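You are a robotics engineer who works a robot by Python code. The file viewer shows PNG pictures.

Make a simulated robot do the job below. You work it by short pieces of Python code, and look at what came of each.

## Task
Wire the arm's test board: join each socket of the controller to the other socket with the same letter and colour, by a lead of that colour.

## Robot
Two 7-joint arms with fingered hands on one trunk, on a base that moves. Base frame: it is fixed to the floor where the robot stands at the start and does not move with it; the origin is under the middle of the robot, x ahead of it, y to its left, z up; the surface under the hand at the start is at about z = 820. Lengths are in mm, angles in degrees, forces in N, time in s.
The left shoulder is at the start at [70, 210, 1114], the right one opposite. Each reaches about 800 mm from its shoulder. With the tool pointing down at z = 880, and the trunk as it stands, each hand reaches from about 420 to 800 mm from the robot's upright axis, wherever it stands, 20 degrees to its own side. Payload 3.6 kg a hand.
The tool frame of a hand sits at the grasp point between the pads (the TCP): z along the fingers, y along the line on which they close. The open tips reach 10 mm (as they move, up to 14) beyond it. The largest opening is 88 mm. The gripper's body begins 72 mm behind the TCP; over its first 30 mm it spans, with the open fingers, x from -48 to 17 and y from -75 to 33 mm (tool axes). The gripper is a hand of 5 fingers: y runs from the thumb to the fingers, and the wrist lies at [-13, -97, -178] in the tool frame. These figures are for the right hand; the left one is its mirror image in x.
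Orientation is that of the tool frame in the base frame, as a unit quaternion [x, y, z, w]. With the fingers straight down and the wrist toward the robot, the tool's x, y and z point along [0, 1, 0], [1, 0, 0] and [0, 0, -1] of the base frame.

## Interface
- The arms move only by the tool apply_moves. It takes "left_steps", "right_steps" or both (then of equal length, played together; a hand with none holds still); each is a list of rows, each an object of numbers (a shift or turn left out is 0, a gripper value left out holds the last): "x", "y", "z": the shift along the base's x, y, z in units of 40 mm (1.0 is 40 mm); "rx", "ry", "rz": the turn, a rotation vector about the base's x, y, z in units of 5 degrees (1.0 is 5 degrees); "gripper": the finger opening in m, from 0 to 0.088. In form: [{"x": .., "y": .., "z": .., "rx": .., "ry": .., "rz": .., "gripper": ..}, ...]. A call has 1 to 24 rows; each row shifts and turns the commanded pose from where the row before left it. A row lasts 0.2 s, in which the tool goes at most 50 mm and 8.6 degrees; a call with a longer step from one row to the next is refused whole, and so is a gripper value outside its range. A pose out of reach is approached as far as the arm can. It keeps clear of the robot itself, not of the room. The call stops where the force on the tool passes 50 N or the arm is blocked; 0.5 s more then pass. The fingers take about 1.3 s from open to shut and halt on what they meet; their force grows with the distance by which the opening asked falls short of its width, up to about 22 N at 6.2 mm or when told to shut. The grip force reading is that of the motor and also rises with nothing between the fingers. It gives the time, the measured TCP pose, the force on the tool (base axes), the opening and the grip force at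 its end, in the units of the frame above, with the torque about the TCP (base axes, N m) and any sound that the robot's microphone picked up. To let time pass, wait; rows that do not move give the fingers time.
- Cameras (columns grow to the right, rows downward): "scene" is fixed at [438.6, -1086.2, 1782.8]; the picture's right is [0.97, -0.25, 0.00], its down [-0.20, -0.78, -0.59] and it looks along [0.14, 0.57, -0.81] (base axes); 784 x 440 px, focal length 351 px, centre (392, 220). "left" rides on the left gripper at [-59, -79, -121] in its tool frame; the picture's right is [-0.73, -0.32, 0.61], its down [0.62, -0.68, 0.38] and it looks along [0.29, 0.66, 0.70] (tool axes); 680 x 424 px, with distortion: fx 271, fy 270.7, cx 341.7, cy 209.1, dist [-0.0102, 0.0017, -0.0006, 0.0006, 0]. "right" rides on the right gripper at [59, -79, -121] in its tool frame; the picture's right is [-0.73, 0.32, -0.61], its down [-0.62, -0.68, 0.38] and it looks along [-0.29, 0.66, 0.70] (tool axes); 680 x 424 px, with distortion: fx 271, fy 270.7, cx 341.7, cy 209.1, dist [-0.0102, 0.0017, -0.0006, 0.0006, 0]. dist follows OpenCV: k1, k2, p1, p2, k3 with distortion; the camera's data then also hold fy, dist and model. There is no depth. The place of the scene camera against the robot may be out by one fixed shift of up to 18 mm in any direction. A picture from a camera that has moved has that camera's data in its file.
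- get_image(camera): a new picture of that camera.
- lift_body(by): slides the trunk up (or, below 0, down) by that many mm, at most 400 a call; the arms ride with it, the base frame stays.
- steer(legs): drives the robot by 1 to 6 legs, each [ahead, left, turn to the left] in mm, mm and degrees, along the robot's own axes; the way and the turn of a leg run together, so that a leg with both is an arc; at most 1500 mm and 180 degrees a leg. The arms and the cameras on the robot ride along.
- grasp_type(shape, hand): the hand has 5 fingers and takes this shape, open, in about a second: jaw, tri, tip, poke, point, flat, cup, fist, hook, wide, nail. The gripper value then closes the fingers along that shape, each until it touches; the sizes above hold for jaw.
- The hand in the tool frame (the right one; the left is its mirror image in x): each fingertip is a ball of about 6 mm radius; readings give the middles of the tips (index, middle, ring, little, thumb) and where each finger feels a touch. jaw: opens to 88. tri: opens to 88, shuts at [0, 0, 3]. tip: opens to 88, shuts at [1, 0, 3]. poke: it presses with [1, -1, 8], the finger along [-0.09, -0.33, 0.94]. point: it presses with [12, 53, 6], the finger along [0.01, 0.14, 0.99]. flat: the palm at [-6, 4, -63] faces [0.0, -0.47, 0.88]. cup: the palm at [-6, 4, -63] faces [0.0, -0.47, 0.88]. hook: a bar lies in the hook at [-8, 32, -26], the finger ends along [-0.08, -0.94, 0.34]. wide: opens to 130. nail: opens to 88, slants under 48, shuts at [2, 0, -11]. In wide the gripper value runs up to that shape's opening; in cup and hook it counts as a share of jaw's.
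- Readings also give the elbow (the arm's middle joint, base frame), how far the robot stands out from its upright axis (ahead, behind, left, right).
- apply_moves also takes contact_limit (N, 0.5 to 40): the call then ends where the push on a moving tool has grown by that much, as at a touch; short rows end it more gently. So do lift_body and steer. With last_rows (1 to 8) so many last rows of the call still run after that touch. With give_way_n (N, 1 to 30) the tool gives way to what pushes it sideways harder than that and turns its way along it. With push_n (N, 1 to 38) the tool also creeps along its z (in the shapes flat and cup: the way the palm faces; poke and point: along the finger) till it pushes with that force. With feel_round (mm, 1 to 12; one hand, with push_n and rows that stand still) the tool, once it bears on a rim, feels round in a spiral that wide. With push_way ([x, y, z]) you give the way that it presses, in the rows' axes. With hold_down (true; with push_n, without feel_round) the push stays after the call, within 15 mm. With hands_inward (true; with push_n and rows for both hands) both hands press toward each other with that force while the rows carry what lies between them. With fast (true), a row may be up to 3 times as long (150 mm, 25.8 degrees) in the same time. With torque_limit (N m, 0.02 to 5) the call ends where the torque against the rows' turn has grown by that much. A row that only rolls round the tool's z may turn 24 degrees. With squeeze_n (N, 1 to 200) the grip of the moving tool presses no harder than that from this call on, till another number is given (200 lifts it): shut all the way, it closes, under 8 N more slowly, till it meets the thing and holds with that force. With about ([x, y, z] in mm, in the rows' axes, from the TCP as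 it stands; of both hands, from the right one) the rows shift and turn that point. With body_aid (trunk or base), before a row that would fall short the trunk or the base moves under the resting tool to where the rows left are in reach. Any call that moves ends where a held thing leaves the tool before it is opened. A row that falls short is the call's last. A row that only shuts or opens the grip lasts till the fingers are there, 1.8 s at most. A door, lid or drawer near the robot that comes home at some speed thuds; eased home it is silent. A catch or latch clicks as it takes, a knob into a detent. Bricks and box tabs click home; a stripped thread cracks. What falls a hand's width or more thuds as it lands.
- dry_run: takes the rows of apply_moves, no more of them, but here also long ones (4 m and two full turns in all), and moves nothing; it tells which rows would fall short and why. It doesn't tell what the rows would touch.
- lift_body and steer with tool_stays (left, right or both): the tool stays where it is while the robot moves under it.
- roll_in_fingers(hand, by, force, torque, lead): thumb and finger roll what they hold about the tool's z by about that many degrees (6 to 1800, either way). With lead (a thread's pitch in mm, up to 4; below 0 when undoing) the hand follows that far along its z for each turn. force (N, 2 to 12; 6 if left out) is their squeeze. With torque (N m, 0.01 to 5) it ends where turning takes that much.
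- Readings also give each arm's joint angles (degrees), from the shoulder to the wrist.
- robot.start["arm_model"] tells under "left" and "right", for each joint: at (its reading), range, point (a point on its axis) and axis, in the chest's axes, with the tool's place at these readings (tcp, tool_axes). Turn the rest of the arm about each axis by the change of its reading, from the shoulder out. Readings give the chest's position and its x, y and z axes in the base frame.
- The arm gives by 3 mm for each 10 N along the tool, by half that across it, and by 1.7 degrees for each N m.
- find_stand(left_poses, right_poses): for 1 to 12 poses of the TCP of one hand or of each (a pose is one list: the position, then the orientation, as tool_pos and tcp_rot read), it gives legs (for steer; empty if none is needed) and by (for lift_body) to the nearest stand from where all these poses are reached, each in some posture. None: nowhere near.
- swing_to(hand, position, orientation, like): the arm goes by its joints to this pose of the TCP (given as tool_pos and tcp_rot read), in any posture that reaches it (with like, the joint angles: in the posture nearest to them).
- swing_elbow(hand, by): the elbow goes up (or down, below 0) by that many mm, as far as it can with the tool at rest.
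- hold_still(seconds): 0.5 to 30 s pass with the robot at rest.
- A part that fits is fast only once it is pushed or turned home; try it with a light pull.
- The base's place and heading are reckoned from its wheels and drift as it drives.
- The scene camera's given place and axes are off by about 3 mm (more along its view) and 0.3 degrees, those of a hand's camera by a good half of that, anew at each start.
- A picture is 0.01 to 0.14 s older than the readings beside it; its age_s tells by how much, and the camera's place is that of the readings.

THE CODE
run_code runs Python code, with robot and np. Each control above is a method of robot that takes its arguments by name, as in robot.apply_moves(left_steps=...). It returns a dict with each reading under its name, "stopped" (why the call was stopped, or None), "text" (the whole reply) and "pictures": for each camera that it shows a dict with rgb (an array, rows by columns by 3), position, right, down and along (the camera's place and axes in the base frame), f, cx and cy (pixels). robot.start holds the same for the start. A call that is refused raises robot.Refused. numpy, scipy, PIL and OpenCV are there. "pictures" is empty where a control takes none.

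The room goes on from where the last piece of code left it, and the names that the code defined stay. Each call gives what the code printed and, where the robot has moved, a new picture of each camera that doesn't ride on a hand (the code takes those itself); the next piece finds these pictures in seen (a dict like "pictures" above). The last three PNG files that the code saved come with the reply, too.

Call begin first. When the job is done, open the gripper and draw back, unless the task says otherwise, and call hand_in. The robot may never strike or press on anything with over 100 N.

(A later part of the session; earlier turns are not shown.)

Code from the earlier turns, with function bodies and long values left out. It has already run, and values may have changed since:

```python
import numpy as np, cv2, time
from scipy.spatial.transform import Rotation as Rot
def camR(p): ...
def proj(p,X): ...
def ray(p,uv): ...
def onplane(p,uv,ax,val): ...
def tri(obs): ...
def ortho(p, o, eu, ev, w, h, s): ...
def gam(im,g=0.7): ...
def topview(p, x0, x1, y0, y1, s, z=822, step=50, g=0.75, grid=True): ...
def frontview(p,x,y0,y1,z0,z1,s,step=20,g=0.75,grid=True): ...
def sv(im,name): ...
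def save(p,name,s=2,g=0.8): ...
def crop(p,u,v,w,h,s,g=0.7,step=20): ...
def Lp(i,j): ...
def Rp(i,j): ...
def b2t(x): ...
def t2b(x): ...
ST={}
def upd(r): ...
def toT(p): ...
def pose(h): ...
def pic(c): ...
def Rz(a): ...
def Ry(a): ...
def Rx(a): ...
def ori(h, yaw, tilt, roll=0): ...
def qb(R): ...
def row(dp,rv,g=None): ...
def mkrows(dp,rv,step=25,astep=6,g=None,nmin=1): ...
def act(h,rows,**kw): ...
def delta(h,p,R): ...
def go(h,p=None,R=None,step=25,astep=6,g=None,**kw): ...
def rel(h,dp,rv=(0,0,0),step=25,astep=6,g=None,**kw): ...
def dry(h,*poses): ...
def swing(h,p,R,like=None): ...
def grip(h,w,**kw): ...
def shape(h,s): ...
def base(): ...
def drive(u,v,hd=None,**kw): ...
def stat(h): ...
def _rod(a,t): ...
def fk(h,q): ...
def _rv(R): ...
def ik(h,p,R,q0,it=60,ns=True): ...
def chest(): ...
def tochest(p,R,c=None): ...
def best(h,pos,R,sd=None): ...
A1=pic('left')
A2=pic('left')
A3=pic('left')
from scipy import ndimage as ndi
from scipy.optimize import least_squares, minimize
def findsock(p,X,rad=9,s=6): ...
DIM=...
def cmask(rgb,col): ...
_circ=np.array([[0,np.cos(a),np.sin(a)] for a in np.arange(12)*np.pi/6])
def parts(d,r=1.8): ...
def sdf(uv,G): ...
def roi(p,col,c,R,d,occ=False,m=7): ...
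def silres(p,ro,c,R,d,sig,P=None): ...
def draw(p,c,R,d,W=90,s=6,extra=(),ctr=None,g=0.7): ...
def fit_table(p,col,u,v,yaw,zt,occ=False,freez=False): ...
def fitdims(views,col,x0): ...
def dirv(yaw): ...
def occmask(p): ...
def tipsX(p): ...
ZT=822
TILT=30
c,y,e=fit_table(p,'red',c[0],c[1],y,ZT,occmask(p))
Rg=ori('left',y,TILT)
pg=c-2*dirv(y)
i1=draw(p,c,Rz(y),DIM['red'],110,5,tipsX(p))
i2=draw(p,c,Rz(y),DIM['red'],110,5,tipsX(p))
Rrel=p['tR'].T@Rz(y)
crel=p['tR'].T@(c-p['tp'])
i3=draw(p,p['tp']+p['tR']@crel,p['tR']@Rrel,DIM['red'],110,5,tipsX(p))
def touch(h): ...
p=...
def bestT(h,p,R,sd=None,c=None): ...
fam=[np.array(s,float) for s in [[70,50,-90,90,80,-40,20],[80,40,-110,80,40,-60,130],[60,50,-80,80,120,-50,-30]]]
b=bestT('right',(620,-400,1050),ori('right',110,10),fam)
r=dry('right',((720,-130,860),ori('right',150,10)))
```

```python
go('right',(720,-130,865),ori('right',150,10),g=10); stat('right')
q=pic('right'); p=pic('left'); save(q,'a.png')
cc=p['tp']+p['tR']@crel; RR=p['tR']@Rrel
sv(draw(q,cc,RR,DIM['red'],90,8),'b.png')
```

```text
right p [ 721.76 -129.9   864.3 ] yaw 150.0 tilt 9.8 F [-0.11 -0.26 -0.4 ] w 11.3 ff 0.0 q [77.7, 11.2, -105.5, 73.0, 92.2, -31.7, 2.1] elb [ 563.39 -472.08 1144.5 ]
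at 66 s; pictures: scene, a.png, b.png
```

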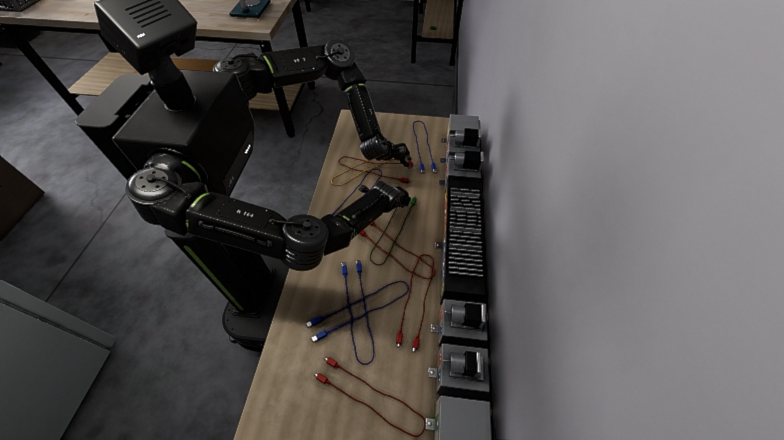

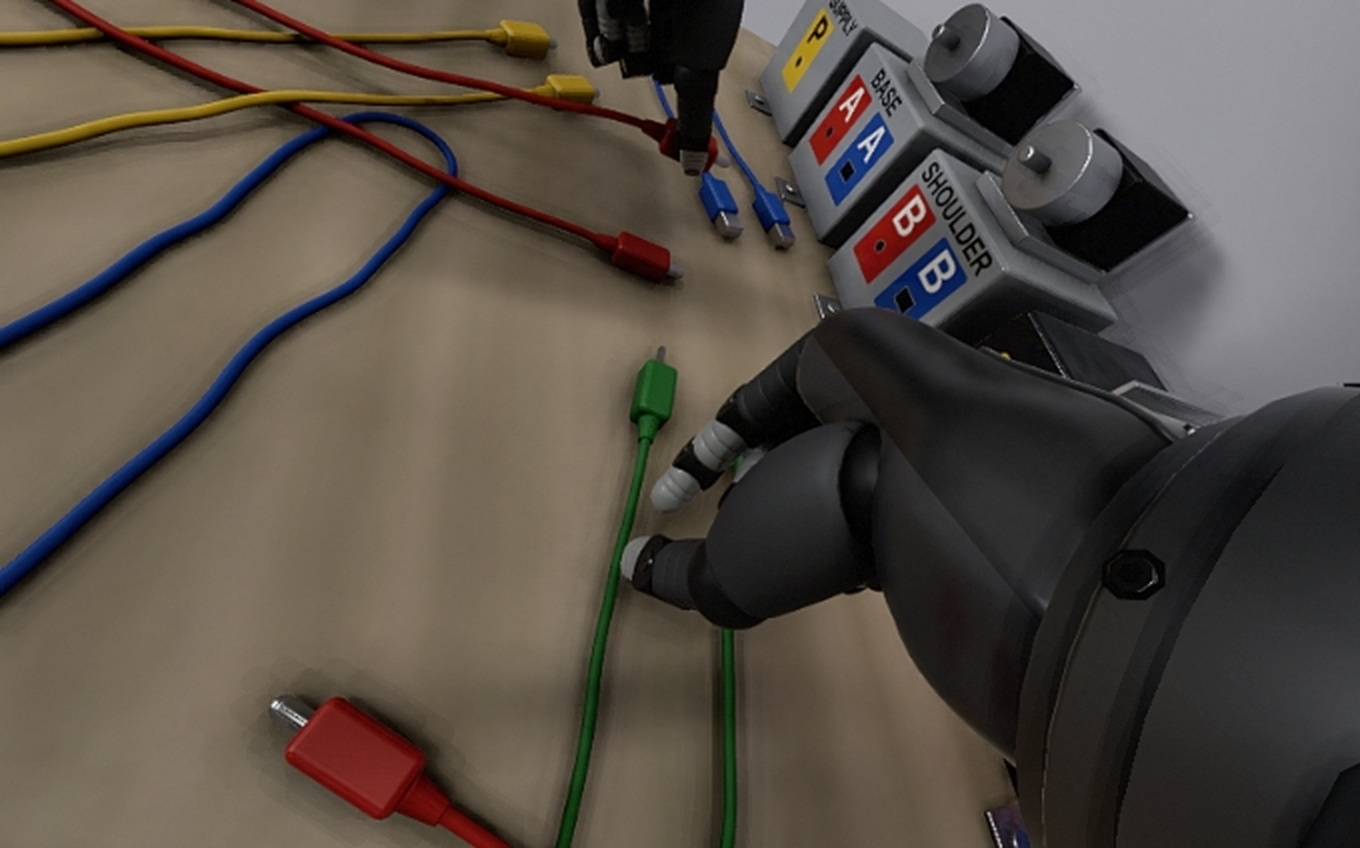

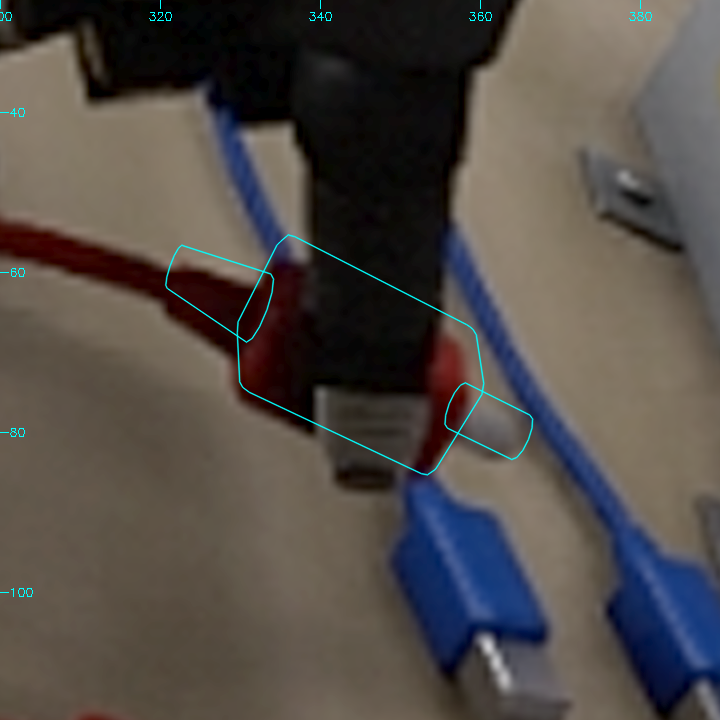

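```python
def park(h):
    cp,cR=chest(); s=1 if h=='left' else -1; hd=base()[2]
    p0,R0=pose(h)
    if p0[2]<930: go(h,[min(p0[0],830),p0[1],940],None)
    go(h,cp+cR@np.array([450,s*260,-190]),ori(h,hd-s*90,15),step=35,astep=8)
def relpose(p,c,R): return p['tR'].T@(c-p['tp']),p['tR'].T@R
def abspose(p,crel,Rrel): return p['tp']+p['tR']@crel,p['tR']@Rrel
def fit_hand(p,col,crel,Rrel,sp=(3,1.0,1.0),sr=(2,4,5),K=3.0):
    d=DIM[col]; P=parts(d); c0,R0=abspose(p,crel,Rrel); occ=occmask(p); x=np.zeros(6)
    un=lambda x:(c0+R0@x[:3],R0@Rot.from_rotvec(np.radians(x[3:])).as_matrix())
    for sig,m in((1.2,9),(0.5,5)):
        ro=roi(p,col,*un(x),d,occ,m)
        f=lambda x:np.r_[silres(p,ro,*un(x),d,sig,P)/K*4,x/np.r_[sp,sr]]
        s=least_squares(f,x,max_nfev=25); x=s.x
    return relpose(p,*un(x)),x
park('right')
p=pic('left'); (crel2,Rrel2),x=fit_hand(p,'red',crel,Rrel); print(x,crel,crel2)
i1=draw(p,*abspose(p,crel2,Rrel2),DIM['red'],110,6,tipsX(p))
r=drive(225,-290,tool_stays='left'); print(base()); stat('left')
def goplug(h,tip,crel,Rrel,col,Rp=np.eye(3),**kw):
    d=DIM[col]; R=Rp@Rrel.T; c=np.asarray(tip,float)-Rp[:,0]*(d['L']/2+d['pl'])
    return go(h,c-R@crel,R,**kw)
def tipnow(h,crel,Rrel,col):
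    p,R=pose(h); d=DIM[col]; return p+R@(crel+Rrel[:,0]*(d['L']/2+d['pl']))
goplug('left',(850,174,875),crel2,Rrel2,'red',step=15); stat('left')
p=pic('left'); (crel3,Rrel3),x=fit_hand(p,'red',crel2,Rrel2); print(x)
i2=draw(p,*abspose(p,crel3,Rrel3),DIM['red'],110,6,tipsX(p))
sv(np.hstack([i1,i2]),'b.png'); save(p,'a.png')
```

```text
[-1.22  3.7  -0.    3.33  1.39 -0.03] [-0.65  0.24  2.92] [0.39 3.95 2.32]
(np.float64(226.32457561112415), np.float64(-292.4845234784989), np.float64(0.1999999999999993))
left p [758.16  64.7  870.4 ] yaw -5.1 tilt 30.2 F [0.8  0.42 0.4 ] w 12.7 ff 9.3 q [86.3, 54.3, -124.3, 104.9, 30.9, -76.8, 170.4] elb [ 492.64  155.47 1190.2 ]
left p [825.05 170.82 876.2 ] yaw 1.9 tilt 31.3 F [ 0.65 -0.28 -0.8 ] w 12.8 ff 9.7 q [85.2, 56.6, -117.5, 81.9, 39.7, -60.7, 154.8] elb [ 480.64  160.33 1178.7 ]
[  0.08   0.15  -3.1    4.57 -17.26  -9.28]
at 75 s; pictures: scene, b.png, a.png
```

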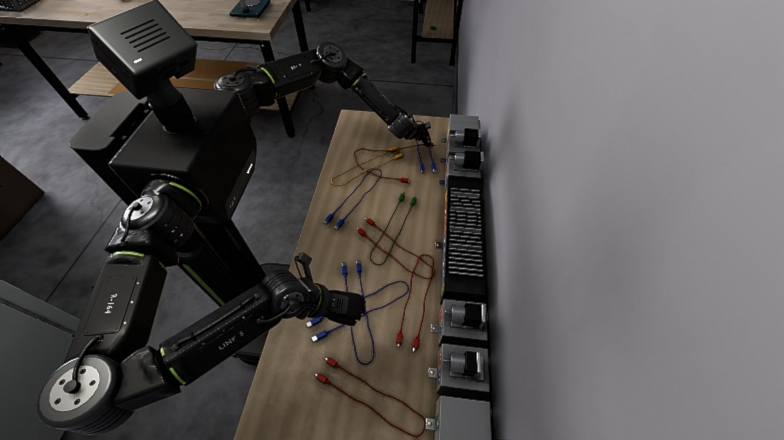

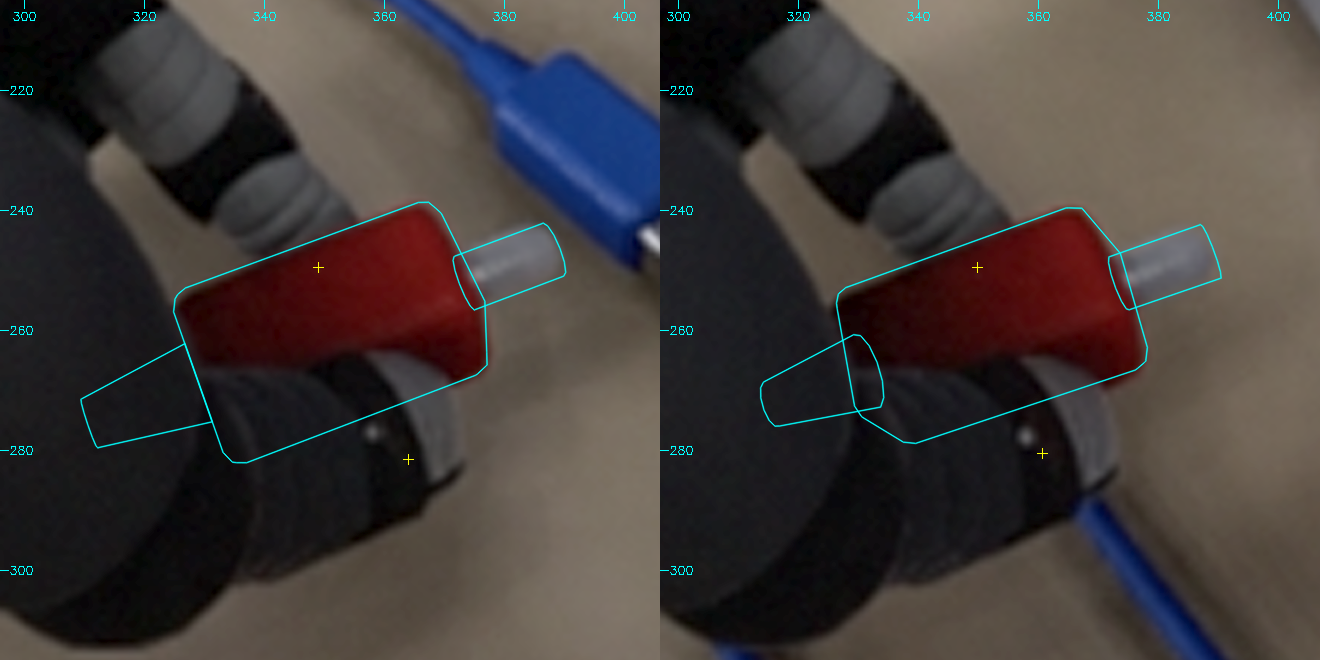

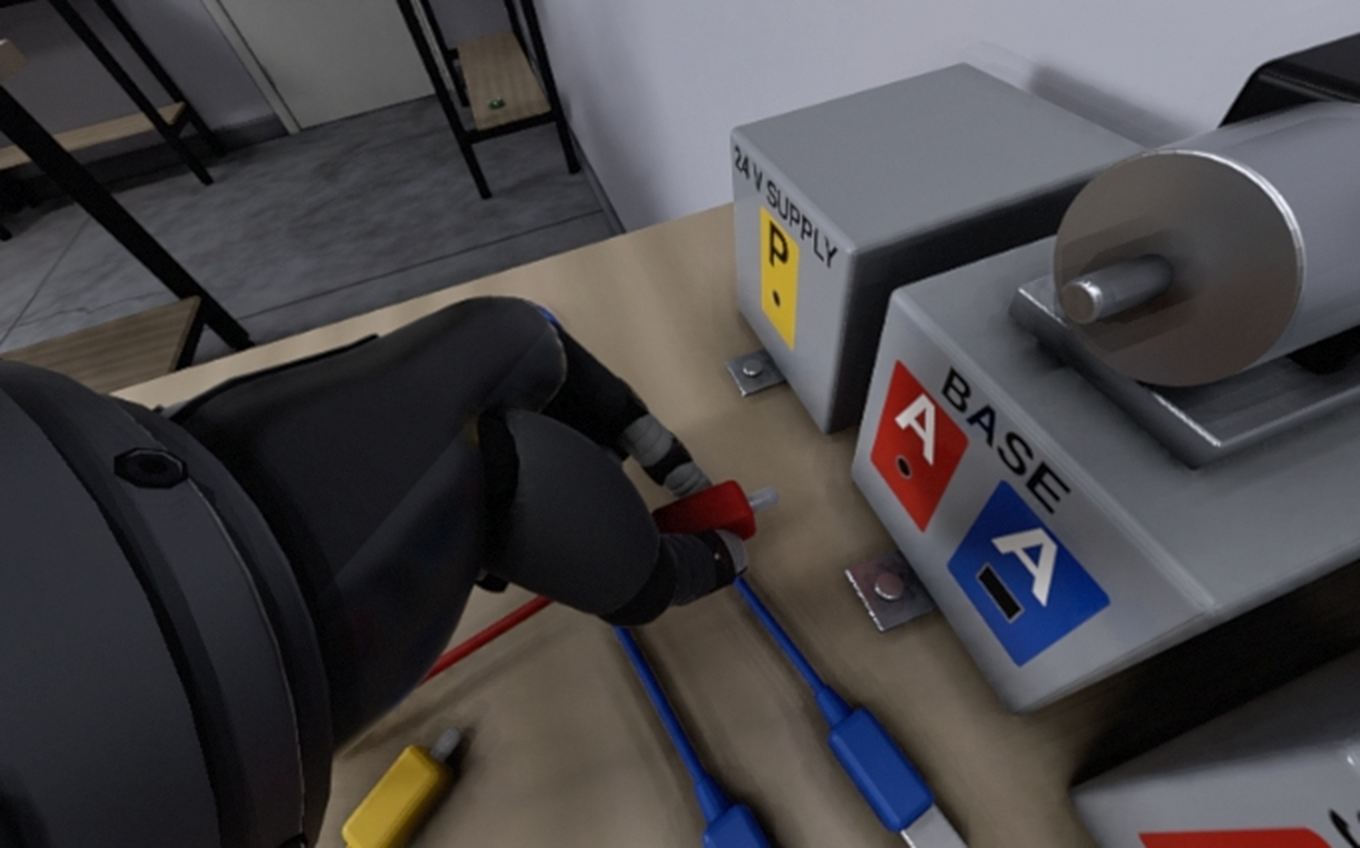

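```python
lib6=r'''
SV=dict(dP=269.8,drA=174.6,dbA=129.6,drB=57.2,dbB=12.3)
for i,k in enumerate(['cP','crA','crB','crC','crD','cbA','cbB','cbC','cbD','cS']): SV[k]=-65.9-38.42*i
SV.update(drC=-489.8,dbC=-534.7,drD=-607.1,dbD=-652.1,dS=-747.3)
UF=898.;ZS=862.
def scol(k): return {'P':'yellow','S':'green','r':'red','b':'blue'}[k[1]]
PW,PT,PB=16.4,35.6,17.4
def pmask(rgb,col):
    a=rgb.astype(float); R,G,B=a[...,0],a[...,1],a[...,2]
    return {'red':R-np.maximum(G,B),'blue':B-np.maximum(R,G),'green':G-np.maximum(R,B),'yellow':np.minimum(R,G)-B}[col]
def samp(M,uv):
    return ndi.map_coordinates(M,[uv[...,1],uv[...,0]],order=1,mode='constant',cval=np.nan)
def bX(x,X,ctr):
    return (X-ctr)@Rot.from_rotvec(np.radians(x[3:6])).as_matrix().T+ctr+x[:3]
def board(p,key,off=(0,0,0),srch=14,span=130,show=False):
    ctr=np.array([UF,SV[key],ZS]); Ms={c:pmask(p['rgb'],c) for c in('red','blue','green','yellow')}
    E=[]
    for k,v in SV.items():
        if abs(v-SV[key])>span: continue
        for t in np.linspace(-PB+4,PT-4,9):
            E+= [(k,[UF,v+PW,ZS+t],[0,1,0],[0,0,1]),(k,[UF,v-PW,ZS+t],[0,-1,0],[0,0,1])]
        for t in np.linspace(-PW+4,PW-4,7):
            E+= [(k,[UF,v+t,ZS+PT],[0,0,1],[0,1,0]),(k,[UF,v+t,ZS-PB],[0,0,-1],[0,1,0])]
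    K=np.array([scol(e[0]) for e in E]); X=np.array([e[1] for e in E],float); N=np.array([e[2] for e in E],float); Tn=np.array([e[3] for e in E],float)
    def sm(uv):
        o=np.zeros(uv.shape[:-1])
        for c in Ms: o[K==c]=samp(Ms[c],np.nan_to_num(uv[K==c],nan=-50))
        return o
    x=np.r_[np.array(off,float),0,0,0,0]
    if srch:
        bst=(-1e9,None)
        for du in np.arange(-srch,srch+.1,1.0):
            for dv in np.arange(-srch,srch+.1,2.0):
                o=x[:3]+[du,dv,0]; s=np.nansum(np.clip(sm(proj(p,X+o-2*N)),0,40)-np.clip(sm(proj(p,X+o+2.5*N)),0,40))
                if s>bst[0]: bst=(s,o)
        x[:3]=bst[1]
    z0=off[2]
    for it,w in enumerate((3.0,2.5,2.2)):
        Y=bX(x,X,ctr); ts=np.linspace(-w,w,25)
        uv=proj(p,Y[:,None]+ts[None,:,None]*N[:,None]); pr=sm(uv)
        a=np.nanmax(pr[:,:10],1); b=pr[:,-4:].mean(1); ok=(a>18)&(b<0.4*a)&np.isfinite(pr).all(1)
        obs=np.zeros((len(X),2))
        for i in np.nonzero(ok)[0]:
            h=(a[i]+max(b[i],-10))/2; j=np.nonzero(pr[i]>h)[0][-1]
            if j>=24: ok[i]=False; continue
            f=(pr[i,j]-h)/(pr[i,j]-pr[i,j+1]); obs[i]=uv[i,j]*(1-f)+uv[i,j+1]*f
        tn=proj(p,Y+Tn)-proj(p,Y); tn/=np.linalg.norm(tn,axis=1,keepdims=True); nn=np.c_[-tn[:,1],tn[:,0]]
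        nn*=np.sign(((proj(p,Y+N)-proj(p,Y))*nn).sum(1))[:,None]
        def f(x):
            r=((proj(p,bX(x,X[ok],ctr))-obs[ok])*nn[ok]).sum(1)+x[6]
            r=np.sign(r)*np.sqrt(2*0.25*np.log1p(r*r/0.25)/2+1e-12)
            return np.r_[r/0.8,x[3:6]/[0.4,0.4,0.6],(x[2]-z0)/4,x[6]/0.4]
        s=least_squares(f,x); x=s.x
    rms=np.sqrt(np.mean((s.fun[:-5]*0.8)**2))
    return dict(x=x,S=ctr+x[:3],n=int(ok.sum()),rms=rms,ctr=ctr,key=key)
def drawboard(im,p,b,o):
    u0,v0,s=o
    for k,v in SV.items():
        if abs(v-b['ctr'][1])>130: continue
        sh=[np.array([[UF,v+PW,ZS+PT],[UF,v-PW,ZS+PT],[UF,v-PW,ZS-PB],[UF,v+PW,ZS-PB]])]
        d=DIM[scol(k)]
        sh.append(np.array([UF,v,ZS])+(_circ*(d['pw']/2+.2) if d['rnd'] else np.array([[0,6.2,4.2],[0,-6.2,4.2],[0,-6.2,-4.2],[0,6.2,-4.2]])))
        for X in sh:
            q=proj(p,bX(b['x'],X,b['ctr']))
            if np.isfinite(q).all() and np.abs(q).max()<3000: cv2.polylines(im,[np.round(((q-[u0,v0])*s)*16).astype(np.int32)],True,(0,255,0),1,cv2.LINE_AA,4)
    return im
def fit_hand(p,col,crel,Rrel,sp=(3,1.0,1.0),sr=(1,3,3),w=0.3):
    d=DIM[col]; P=parts(d); c0,R0=abspose(p,crel,Rrel); occ=occmask(p); x=np.zeros(6)
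    # no freedom along the line of sight
    los=c0-p['position']; los=R0.T@los/np.linalg.norm(los)
    un=lambda x:(c0+R0@x[:3],R0@Rot.from_rotvec(np.radians(x[3:])).as_matrix())
    for sig,m in((1.2,9),(0.5,5)):
        ro=roi(p,col,*un(x),d,occ,m)
        f=lambda x:np.r_[silres(p,ro,*un(x),d,sig,P)*w,x/np.r_[sp,sr],(x[:3]@los)*(los[1]*0+0.0)]
        s=least_squares(f,x,max_nfev=25); x=s.x
    return relpose(p,*un(x)),x
'''
open('lib6.py','w').write(lib6); exec(lib6)
for pp,k in((A1,'dbB'),(A2,'dbB'),(A3,'dbB'),(p,'drA')):
    b=board(pp,k); print(b['x'],b['n'],b['rms'])
im,o=crop(p,440,230,260,240,4); drawboard(im,p,b,o); sv(im,'a.png')
DIM['red'].update(L=26.5,W=13.6,H=13.6)
c00=np.array([-0.65,-0.3,2.9])
(crel3,Rrel3),x=fit_hand(p,'red',c00,Rrel); print(x,crel3)
sv(draw(p,*abspose(p,crel3,Rrel3),DIM['red'],110,6,tipsX(p)),'b.png')
```

```text
[ 0.48 -1.62  0.66  0.14  0.27  0.04 -0.01] 157 0.16901281895986975
[ 0.86  0.15 -0.01 -0.01  0.3  -0.17  0.01] 160 0.1525093990230198
[-1.09  0.82 -0.63 -0.03  0.39  0.04 -0.03] 160 0.15227895955701326
<string>:41: RuntimeWarning: All-NaN slice encountered
[-4.14 -2.21 -0.82 -0.01  0.21  0.22  0.04] 105 0.09814554463856917
[-1.59  1.36  0.78 -0.03 -0.31  0.1 ] [0.32 1.06 1.43]
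at 75 s; pictures: a.png, b.png
```

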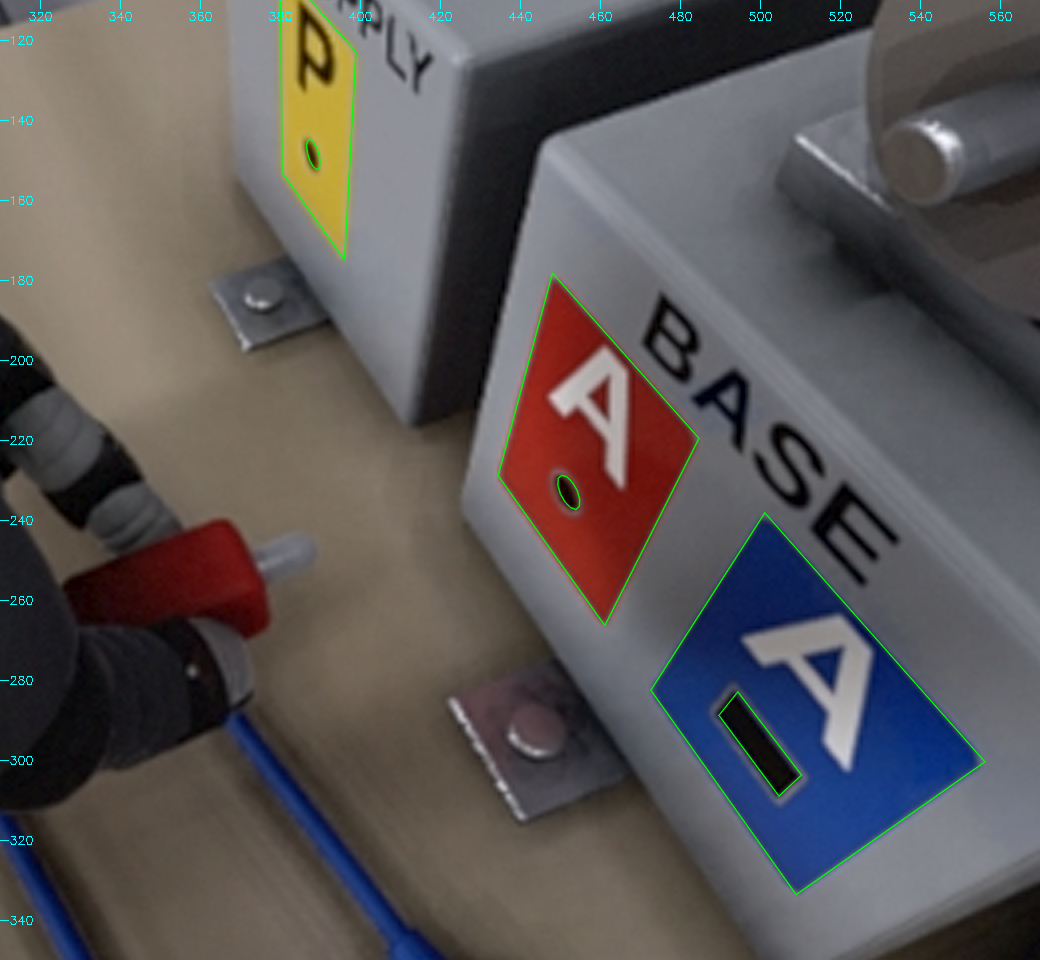

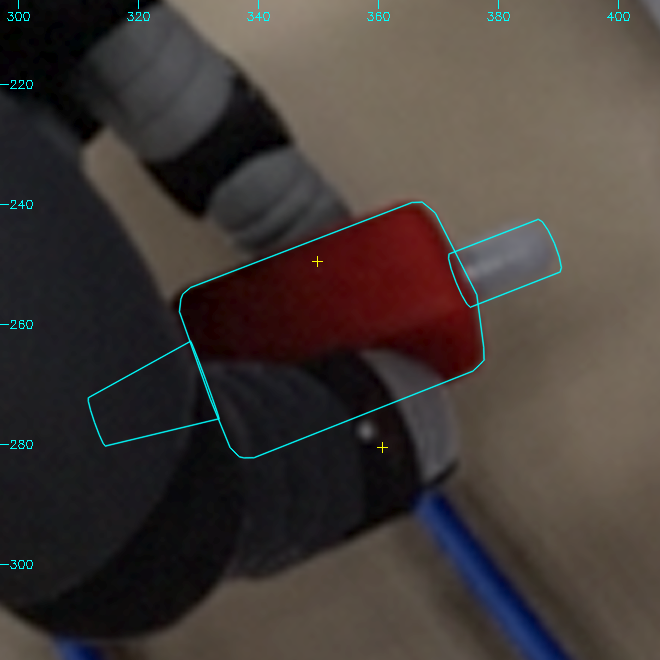

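```python
class Hd: pass
H=Hd(); H.h='left'; H.col='red'; H.crel=crel3; H.Rrel=Rrel3; H.off=b['x'][:3].copy(); H.key='drA'
def look(srch=0):
    p=pic(H.h); b=board(p,H.key,H.off,srch); H.off=b['x'][:3].copy(); H.p=p; H.b=b
    c,R=abspose(p,H.crel,H.Rrel); d=DIM[H.col]; H.tip=c+R[:,0]*(d['L']/2+d['pl']); H.err=H.tip-b['S']
    H.Rb=Rot.from_rotvec(np.radians(b['x'][3:6])).as_matrix(); H.aerr=np.degrees(_rv(R@H.Rb.T))
    print('  look: tip-socket',H.err,'ang',H.aerr,'S',b['S'],'n',b['n'],'rms %.2f'%b['rms'])
    return p
def view(W=100,s=6,lines=True):
    p=H.p; c,R=abspose(p,H.crel,H.Rrel); ctr=c+R[:,0]*15; uv=proj(p,ctr)
    im,o=crop(p,uv[0],uv[1],W,W,s)
    if lines:
        im=draw(p,c,R,DIM[H.col],W,s,ctr=ctr); drawboard(im,p,H.b,o)
    return im
def servo(gap,n=3,tol=0.35,bias=(0,0)):
    for i in range(n):
        e=np.array([-gap,bias[0],bias[1]])-H.err
        a=-H.aerr if np.abs(H.aerr).max()>1.0 else np.zeros(3)
        if np.abs(e[1:]).max()<tol and abs(e[0])<1.5 and not a.any(): return
        p0,R0=pose(H.h)
        act(H.h,mkrows(e,np.radians(a),10,3)+[row([0,0,0],[0,0,0])],about=[float(t) for t in t2b(H.tip-p0)])
        look()
def mf(h=None):
    h=h or H.h; r=upd(robot.hold_still(seconds=0.5)); return b2t(r[h+'_mean force'])
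look(); servo(15,1); servo(5); stat('left'); i1=view(); F0=mf(); print(F0)
r=rel('left',(9,0,0),step=1,contact_limit=3); stat('left'); print(mf()-F0)
look(); i2=view(); sv(np.hstack([i1,i2]),'a.png')
```

```text
look: tip-socket [-45.66  -0.6   14.25] ang [-3.08 -1.79 -0.24] S [893.92 172.4  861.13] n 105 rms 0.09
  look: tip-socket [-15.26   1.36   0.19] ang [-0.56  0.24  0.28] S [893.42 171.59 861.4 ] n 71 rms 0.11
  look: tip-socket [-3.93 -1.87 -0.24] ang [-0.43  0.19  0.35] S [893.04 173.17 861.06] n 59 rms 0.12
  look: tip-socket [-5.65  2.37  1.99] ang [-0.42 -0.06  0.15] S [893.68 172.49 860.54] n 61 rms 0.12
  look: tip-socket [-4.95 -2.2  -0.23] ang [-0.43 -0.02  0.11] S [894.19 172.59 860.25] n 62 rms 0.12
left p [866.08 169.18 861.5 ] yaw 0.8 tilt 29.6 F [ 0.24  0.2  -0.7 ] w 12.8 ff 10.2 q [81.1, 46.5, -115.6, 65.6, 43.7, -58.5, 149.0] elb [ 513.75  123.79 1162.4 ]
[ 0.28  0.02 -0.36]
STOPPED stopped in row 7 (left hand): the force on the tool changed by as much as was asked; the commanded pose now lies on the row's line, as far along as the tool got
left p [868.69 170.2  862.9 ] yaw 0.8 tilt 29.6 F [-2.38  0.04 -0.6 ] w 12.3 ff 15.5 q [80.7, 45.6, -115.1, 64.1, 44.2, -58.2, 148.2] elb [ 523.4   120.27 1160.9 ]
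[-1.83  0.07  0.52]
  look: tip-socket [-1.21 -1.42  0.04] ang [-0.43  0.16  0.42] S [892.98 172.8  861.58] n 51 rms 0.14
at 83 s; pictures: scene, a.png
```

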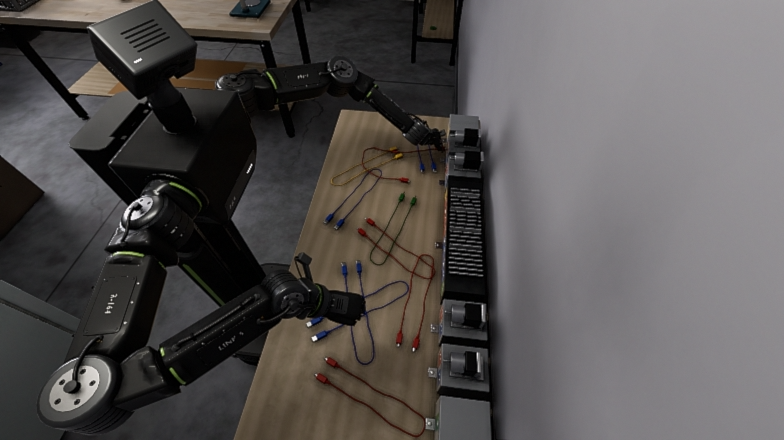

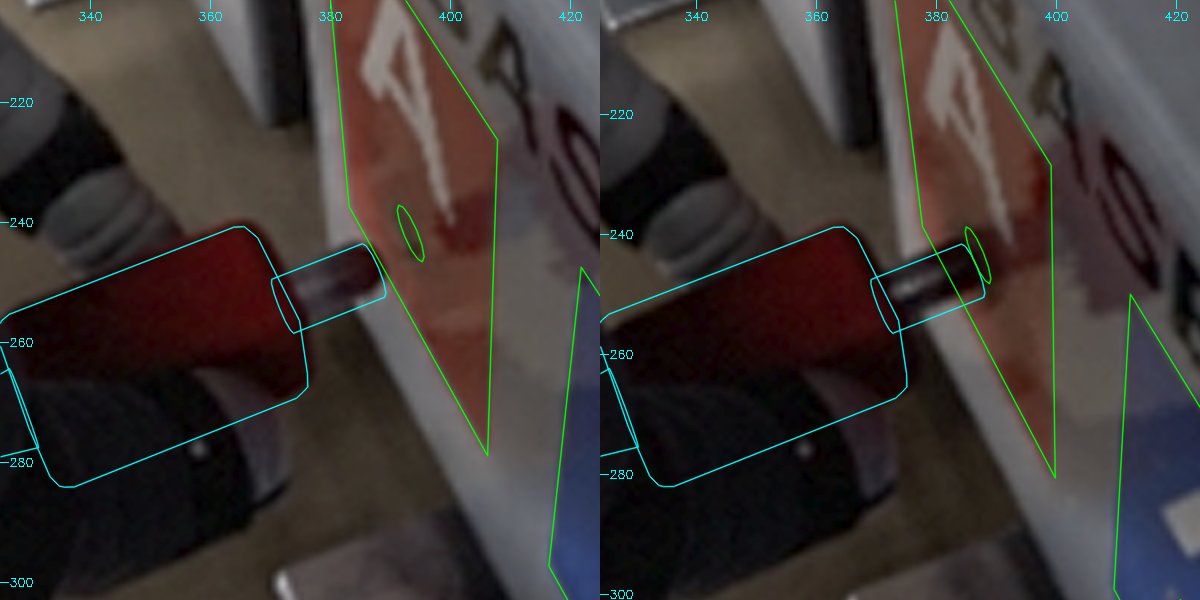

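```python
def feel(w=3,n=12,rows=2):
    r=upd(robot.apply_moves(**{H.h+'_steps':[row([0,0,0],[0,0,0])]*rows},push_n=n,feel_round=w,push_way=[float(t) for t in t2b([1,0,0])]))
    L=r['text'].split('\n'); i=max(j for j,l in enumerate(L) if l.startswith('chest axes'))
    print('  feel:',r['stopped'],'|',' / '.join(L[i+1:]),[l for l in L[:i] if 'sound' in l or 'felt' in l or 'feel' in l]); return r
t0=ST['time']; r=feel(); print(r['text']); stat('left')
look(); sv(np.hstack([view(),view(lines=False)]),'a.png')
```

```text
feel: stopped in row 2 (left hand): it sank and bears again, or is held from two sides; the commanded pose is now the measured one | stopped in row 2 (left hand): it sank and bears again, or is held from two sides; the commanded pose is now the measured one []
time: 99.2
left_tool_pos: [878.9, -161.3, 862.8]
left_tcp_rot: [0.178, 0.953, -0.048, 0.242]
left_ft_force: [-7.6, 1.9, 0.9]
left_mean force: [-5.6, 0.99, 1.1]
left_ft_torque: [0.04, -0.01, -0.02]
left_gripper_width: 11.0
left_finger_force: 21.5
left_shape: tip
left_fingertips: [[-1.2, 8.9, 2.0], [7.3, -2.2, -48.8], [20.4, -2.9, -54.9], [31.1, -4.7, -58.9], [-0.9, -10.8, 3.1]]
left_touch: [[-1.0, 8.8, 1.5], -, -, -, [-1.4, -7.2, 1.9]]
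left_joint angles: [78.8, 44.3, -111.2, 60.3, 44.9, -58.2, 143.7]
left_elbow: [527.4, -85.3, 1156.1]
right_tool_pos: [431.9, -759.8, 1026.1]
right_tcp_rot: [0.818, 0.561, 0.106, -0.076]
right_ft_force: [-0.4, 0.4, -0.4]
right_mean force: [0.02, 0.0, 0.05]
right_ft_torque: [0.0, -0.04, 0.01]
right_gripper_width: 11.3
right_finger_force: 0.0
right_shape: tip
right_fingertips: [[0.3, 10.9, 2.6], [-7.3, -3.1, -40.0], [-21.1, -5.7, -47.1], [-29.4, -7.0, -51.9], [0.1, -12.4, 2.7]]
right_joint angles: [102.7, 82.8, -106.6, 130.3, 66.2, -52.3, 60.7]
right_elbow: [45.1, -879.3, 1215.8]
left joints allow a turn about the tool's z of: [80.0, -40.0]
the left tool went since the first touch: [4.4, -2.8, 1.3]
trunk travel left (down, up): [-746.0, 194.0]
robot x, y, heading: [104.0, -354.8, -21.2]
stands out: [664.0, 267.0, 497.0, 579.0]
chest position: [105.1, -355.2, 1209.8]
chest axes: [[0.9323, -0.3616, -0.0013], [0.3616, 0.9323, 0.0004], [0.0011, -0.0009, 1.0]]
stopped in row 2 (left hand): it sank and bears again, or is held from two sides; the commanded pose is now the measured one
left p [877.16 170.51 862.8 ] yaw 0.3 tilt 28.6 F [-7.77 -1.    0.9 ] w 11.0 ff 21.5 q [78.8, 44.3, -111.2, 60.3, 44.9, -58.2, 143.7] elb [ 522.16  113.02 1156.1 ]
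  look: tip-socket [ 7.34 -0.04 -1.34] ang [-0.47  1.14 -0.16] S [892.96 171.59 862.23] n 27 rms 0.15
at 99 s; pictures: scene, a.png
```

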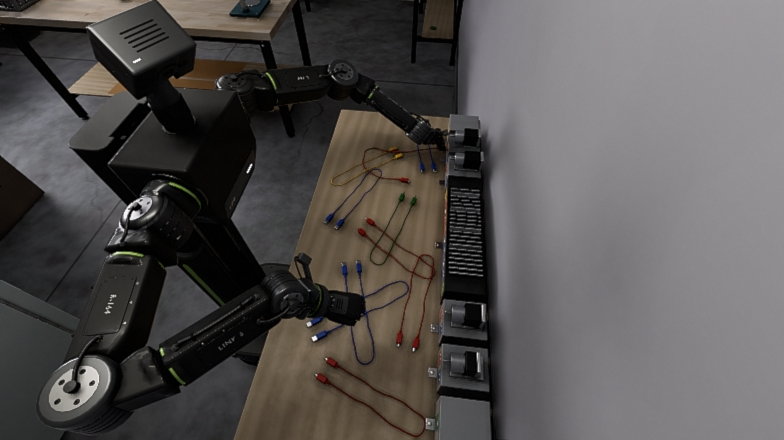

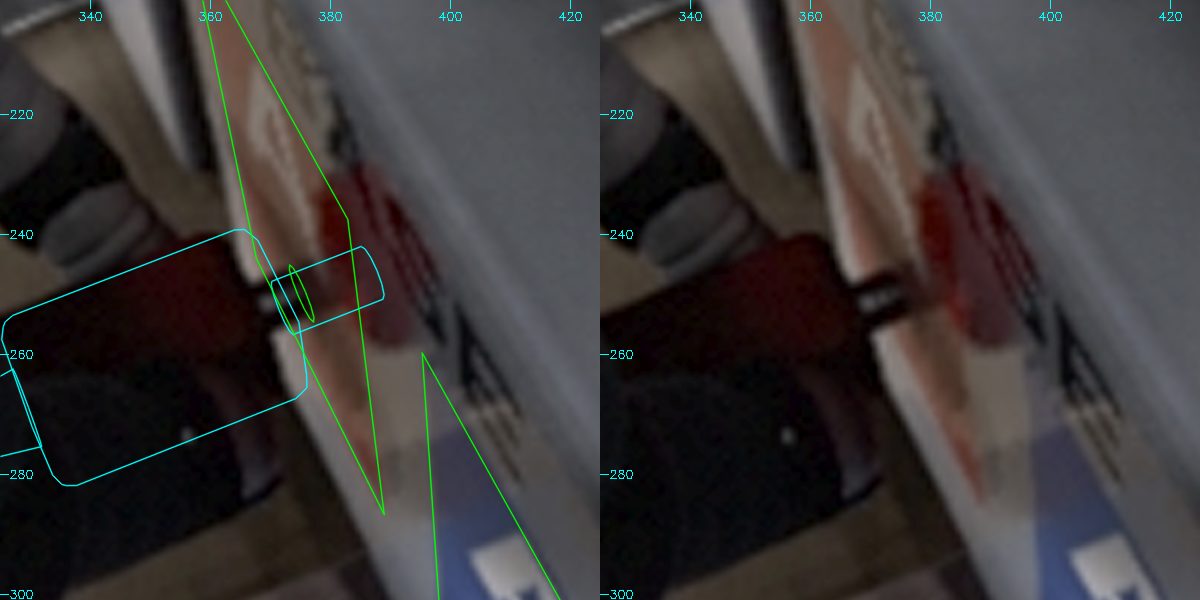

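```python
ims=[]
for i in range(6):
    r=rel('left',(1.5,0,0),step=1.5); F=b2t(r['left_ft_force']); print(pose('left')[0],F,r['left_touch'],r['left_finger_force'],[k for k in r if 'sound' in k or 'heard' in k])
    H.p=pic('left'); ims.append(crop(H.p,360,255,70,70,6,g=0.55)[0])
    if F[0]<-20: break
while len(ims)<6: ims.append(ims[0]*0)
sv(np.vstack([np.hstack(ims[:3]),np.hstack(ims[3:])]),'a.png')
```

```text
[877.35 170.58 863.1 ] [-7.82 -3.06  1.2 ] [[-1.8, 7.6, 2.4], None, None, None, [-1.1, -6.9, 1.7]] 22.4 []
[877.46 170.3  863.9 ] [-10.63  -3.84   1.5 ] [[0.1, 7.1, 1.9], None, None, None, [0.4, -6.7, 2.0]] 22.1 []
[877.99 170.3  863.9 ] [-11.96  -3.18   0.1 ] [[-1.7, 7.8, 2.7], None, None, None, [0.6, -6.7, 1.4]] 21.9 []
  ! heard: snap
[882.23 170.46 864.7 ] [-10.83  -2.52   1.5 ] [[-0.8, 7.7, 1.9], None, None, None, [-0.2, -7.5, 2.2]] 21.7 ['heard']
[882.45 170.44 865.  ] [-11.12  -2.32   0.7 ] [[-0.8, 8.6, 1.6], None, None, None, [-0.4, -7.2, 2.3]] 22.0 []
[882.77 170.45 865.1 ] [-14.2   -4.06   0.9 ] [[-0.5, 7.9, 1.4], None, None, None, [0.4, -6.7, 2.1]] 21.8 []
at 102 s; pictures: scene, a.png
```

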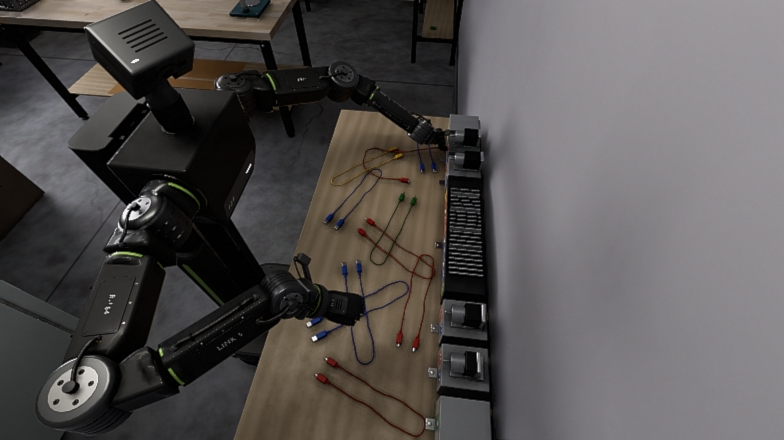

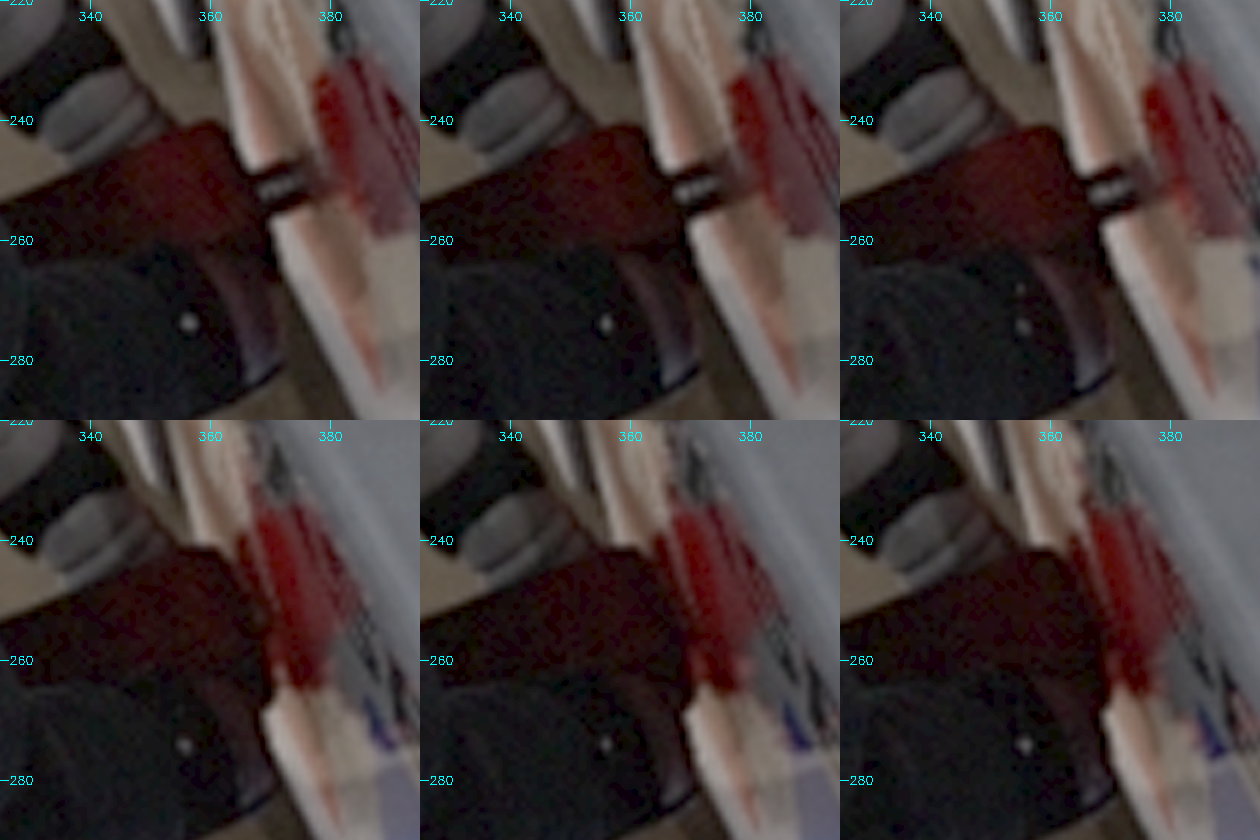

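```python
for i in range(12):
    r=rel('left',(-1.5,0,0),step=1.5); F=b2t(r['left_ft_force']); print(pose('left')[0],F)
    if F[0]>1.5: break
print(mf())
rel('left',(1.0,0,0)); grip('left',26); stat('left')
rel('left',(-12,0,25),step=8); rel('left',(-45,0,15),step=15)
p=pic('left'); save(p,'a.png'); b=board(p,'drA',H.off,6); print(b)
c=b['S']-[DIM['red']['L']/2,0,0]; sv(draw(p,c,np.eye(3),DIM['red'],100,7),'b.png')
```

```text
[882.8  170.36 865.1 ] [-13.43  -3.55   1.4 ]
[882.29 170.59 865.  ] [-10.1   -4.39   2.2 ]
[880.48 169.99 863.5 ] [-6.11 -3.04  0.8 ]
[880.2  169.88 863.4 ] [-4.56 -1.79  0.7 ]
[880.24 170.32 863.6 ] [-2.25 -2.49  1.1 ]
[879.51 169.18 863.  ] [ 0.62 -2.12 -1.  ]
[878.17 168.76 863.9 ] [ 4.28 -1.33  0.4 ]
[ 4.72 -2.23  0.49]
left p [878.01 169.98 864.4 ] yaw 0.4 tilt 28.7 F [ 0.54 -0.    0.4 ] w 28.6 ff 0.0 q [78.6, 44.7, -110.4, 60.9, 44.4, -58.4, 143.5] elb [ 520.83  118.62 1152.5 ]
{'x': array([-4.4 , -1.51, -2.22, -0.01,  0.08,  0.27,  0.01]), 'S': array([893.6 , 173.09, 859.78]), 'n': 93, 'rms': np.float64(0.10616714220634571), 'ctr': array([898. , 174.6, 862. ]), 'key': 'drA'}
at 112 s; pictures: scene, a.png, b.png
```

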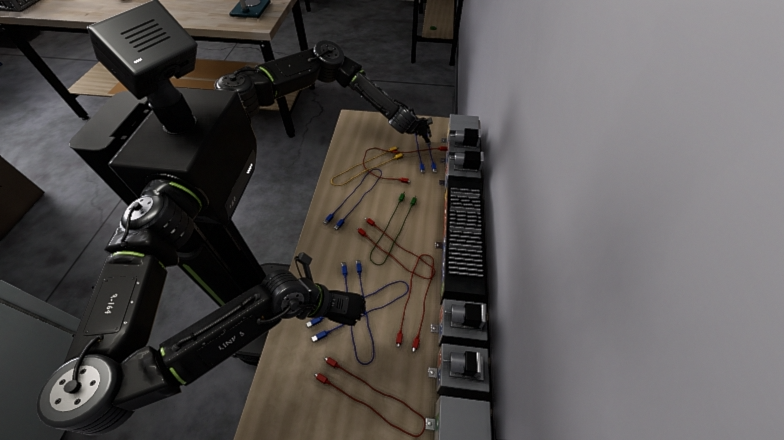

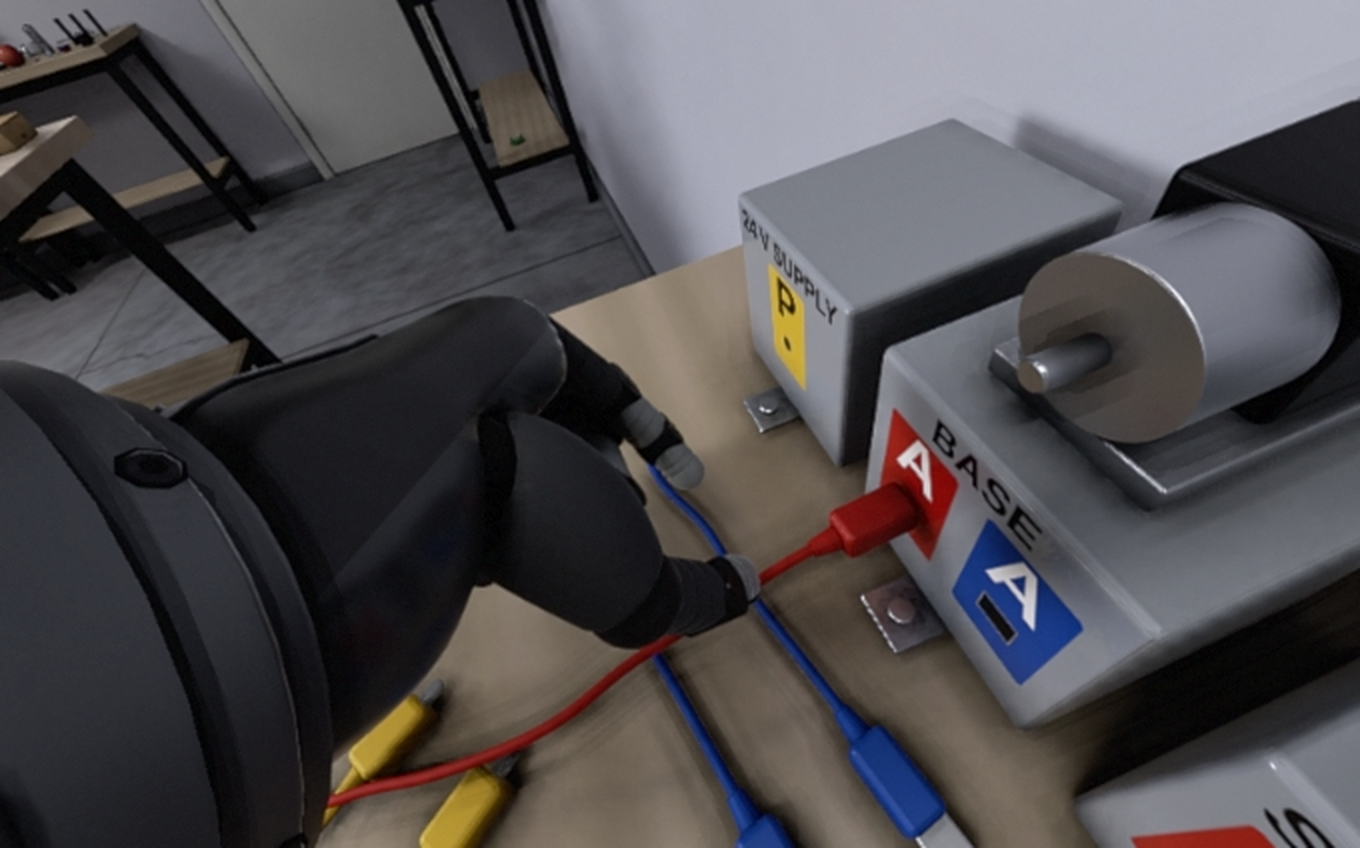

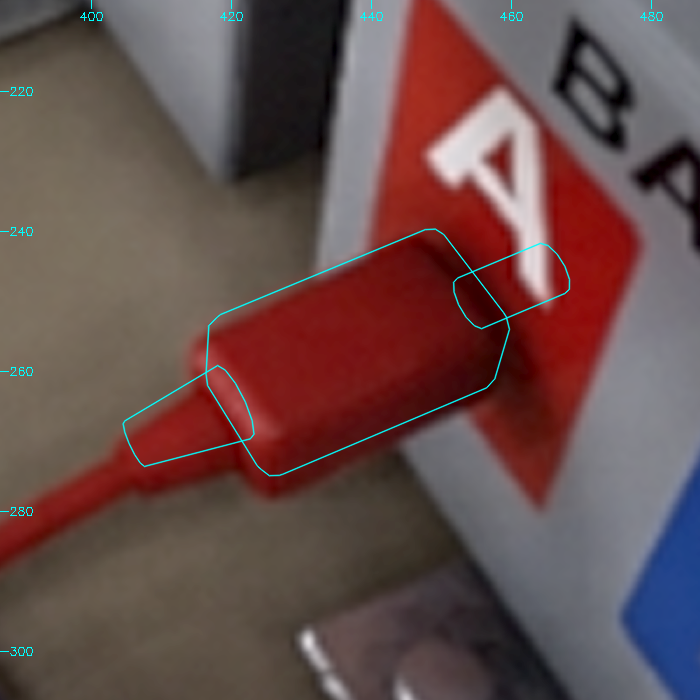

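```python
lib7=r'''
import warnings; warnings.filterwarnings('ignore')
CZ=1211.
def base_ok(u,v,hd):
    if u>300: return False
    pts=np.array([[a,b,0] for a in(-167,0,145) for b in(-130,0,130)])@Rz(hd).T+[u,v,0]
    for(v0,v1) in((335,410),(-890,-810)):
        d=np.hypot(np.maximum(450-pts[:,0],0),np.maximum(np.maximum(v0-pts[:,1],pts[:,1]-v1),0))
        if d.min()<100+25: return False
    return u>-100 and -1100<v<650
def margin(h,poses,st,cut=-1):
    c=(st[0],st[1],CZ,st[2]); m=99; q=None; qs=[]
    for p,R in poses:
        a,b=tochest(p,R,c)
        w=a+b@np.array([0,-97,-178.]); sh=np.array([68,210 if h=='left' else -210,0]); dist=np.linalg.norm(w-sh)
        if dist>590 or dist<270: return -1,None
        o=None
        for s in([q] if q is not None else [])+[fam[0],fam[1]]:
            r=ik(h,a,b,s,26)
            if r[1]<2 and r[0][5]<5 and r[0][4]>-20 and r[0][2]<-30: o=r; break
        if o is None: return -1,None
        if o[3][3][2]+CZ<1020: return -1,None
        q=o[0]; qs.append(q); m=min(m,o[2],(600-dist)/1.5)
        if m<cut: return m,None
    return m,qs
def plan(h,poses,n=160,want=20,seed=0):
    rg=np.random.default_rng(seed); cur=np.array(base()); P=np.mean([p for p,R in poses],0)
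    def cost(m,st): return min(m,want)-0.004*np.hypot(*(st[:2]-cur[:2]))-0.03*abs(st[2]-cur[2])-0.02*abs(st[2])
    m,qs=margin(h,poses,cur); bst=(cost(m,cur)+2,m,cur,qs)
    if m>=want: return cur,m,qs
    for i in range(n):
        if i<n*0.6 or bst[1]<0: st=np.array([rg.uniform(0,300),P[1]+rg.uniform(-600,600),rg.uniform(-50,50)])
        else: st=bst[2]+rg.normal(size=3)*[30,50,8]
        if not base_ok(*st) or abs(st[2])>55: continue
        m,qs=margin(h,poses,st,bst[0])
        if qs is not None and cost(m,st)>bst[0]: bst=(cost(m,st),m,st,qs)
    return bst[2],bst[1],bst[3]
def pickposes(h,u,v,yaw,tilt=30):
    R=ori(h,yaw,tilt); c=np.array([u,v,830.]); return [(c-30*dirv(yaw)+[0,0,40],R),(c,R)]
def insposes(h,key):
    R=ori(h,0,30); return [(np.array([825,SV[key],880.]),R),(np.array([885,SV[key],862.]),R)]
'''
open('lib7.py','w').write(lib7); exec(lib7)
go('left',(740,60,960),ori('left',-70,20)); p=pic('left'); s=pic('scene')
sv(topview(p,520,910,-300,300,2.3,z=826),'a.png')
sv(topview(s,400,920,-850,450,1.2,z=820),'b.png')
t0=time.time()
for h,ps in [('left',pickposes('left',747,25,-8)+insposes('left','crA')),('left',pickposes('left',678,195,40)+insposes('left','dP')),('right',pickposes('right',742,-55,77)+insposes('right','cS')),('left',pickposes('left',850,108,-77)+insposes('left','dbA'))]:
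    st,m,qs=plan(h,ps); print(h,st,m,None if qs is None else np.round(qs[1]),time.time()-t0)
```

```text
left [ 212.37 -613.85  -12.03] 21.026140770424867 [ 50.  84. -96.  66.  32. -25. 145.] 3.460618257522583
left [ 226.29 -292.39    0.2 ] -1 None 5.01522159576416
right [227.68 110.04  11.5 ] 20.28770506747332 [ 39.  71. -78. 114.   9. -37. 117.] 9.546156644821167
left [ 299.62 -409.2    -2.27] 18.26656922505729 [ 37.  63. -52.  45. 130. -40. -29.] 12.032671451568604
at 115 s; pictures: scene, a.png, b.png
```

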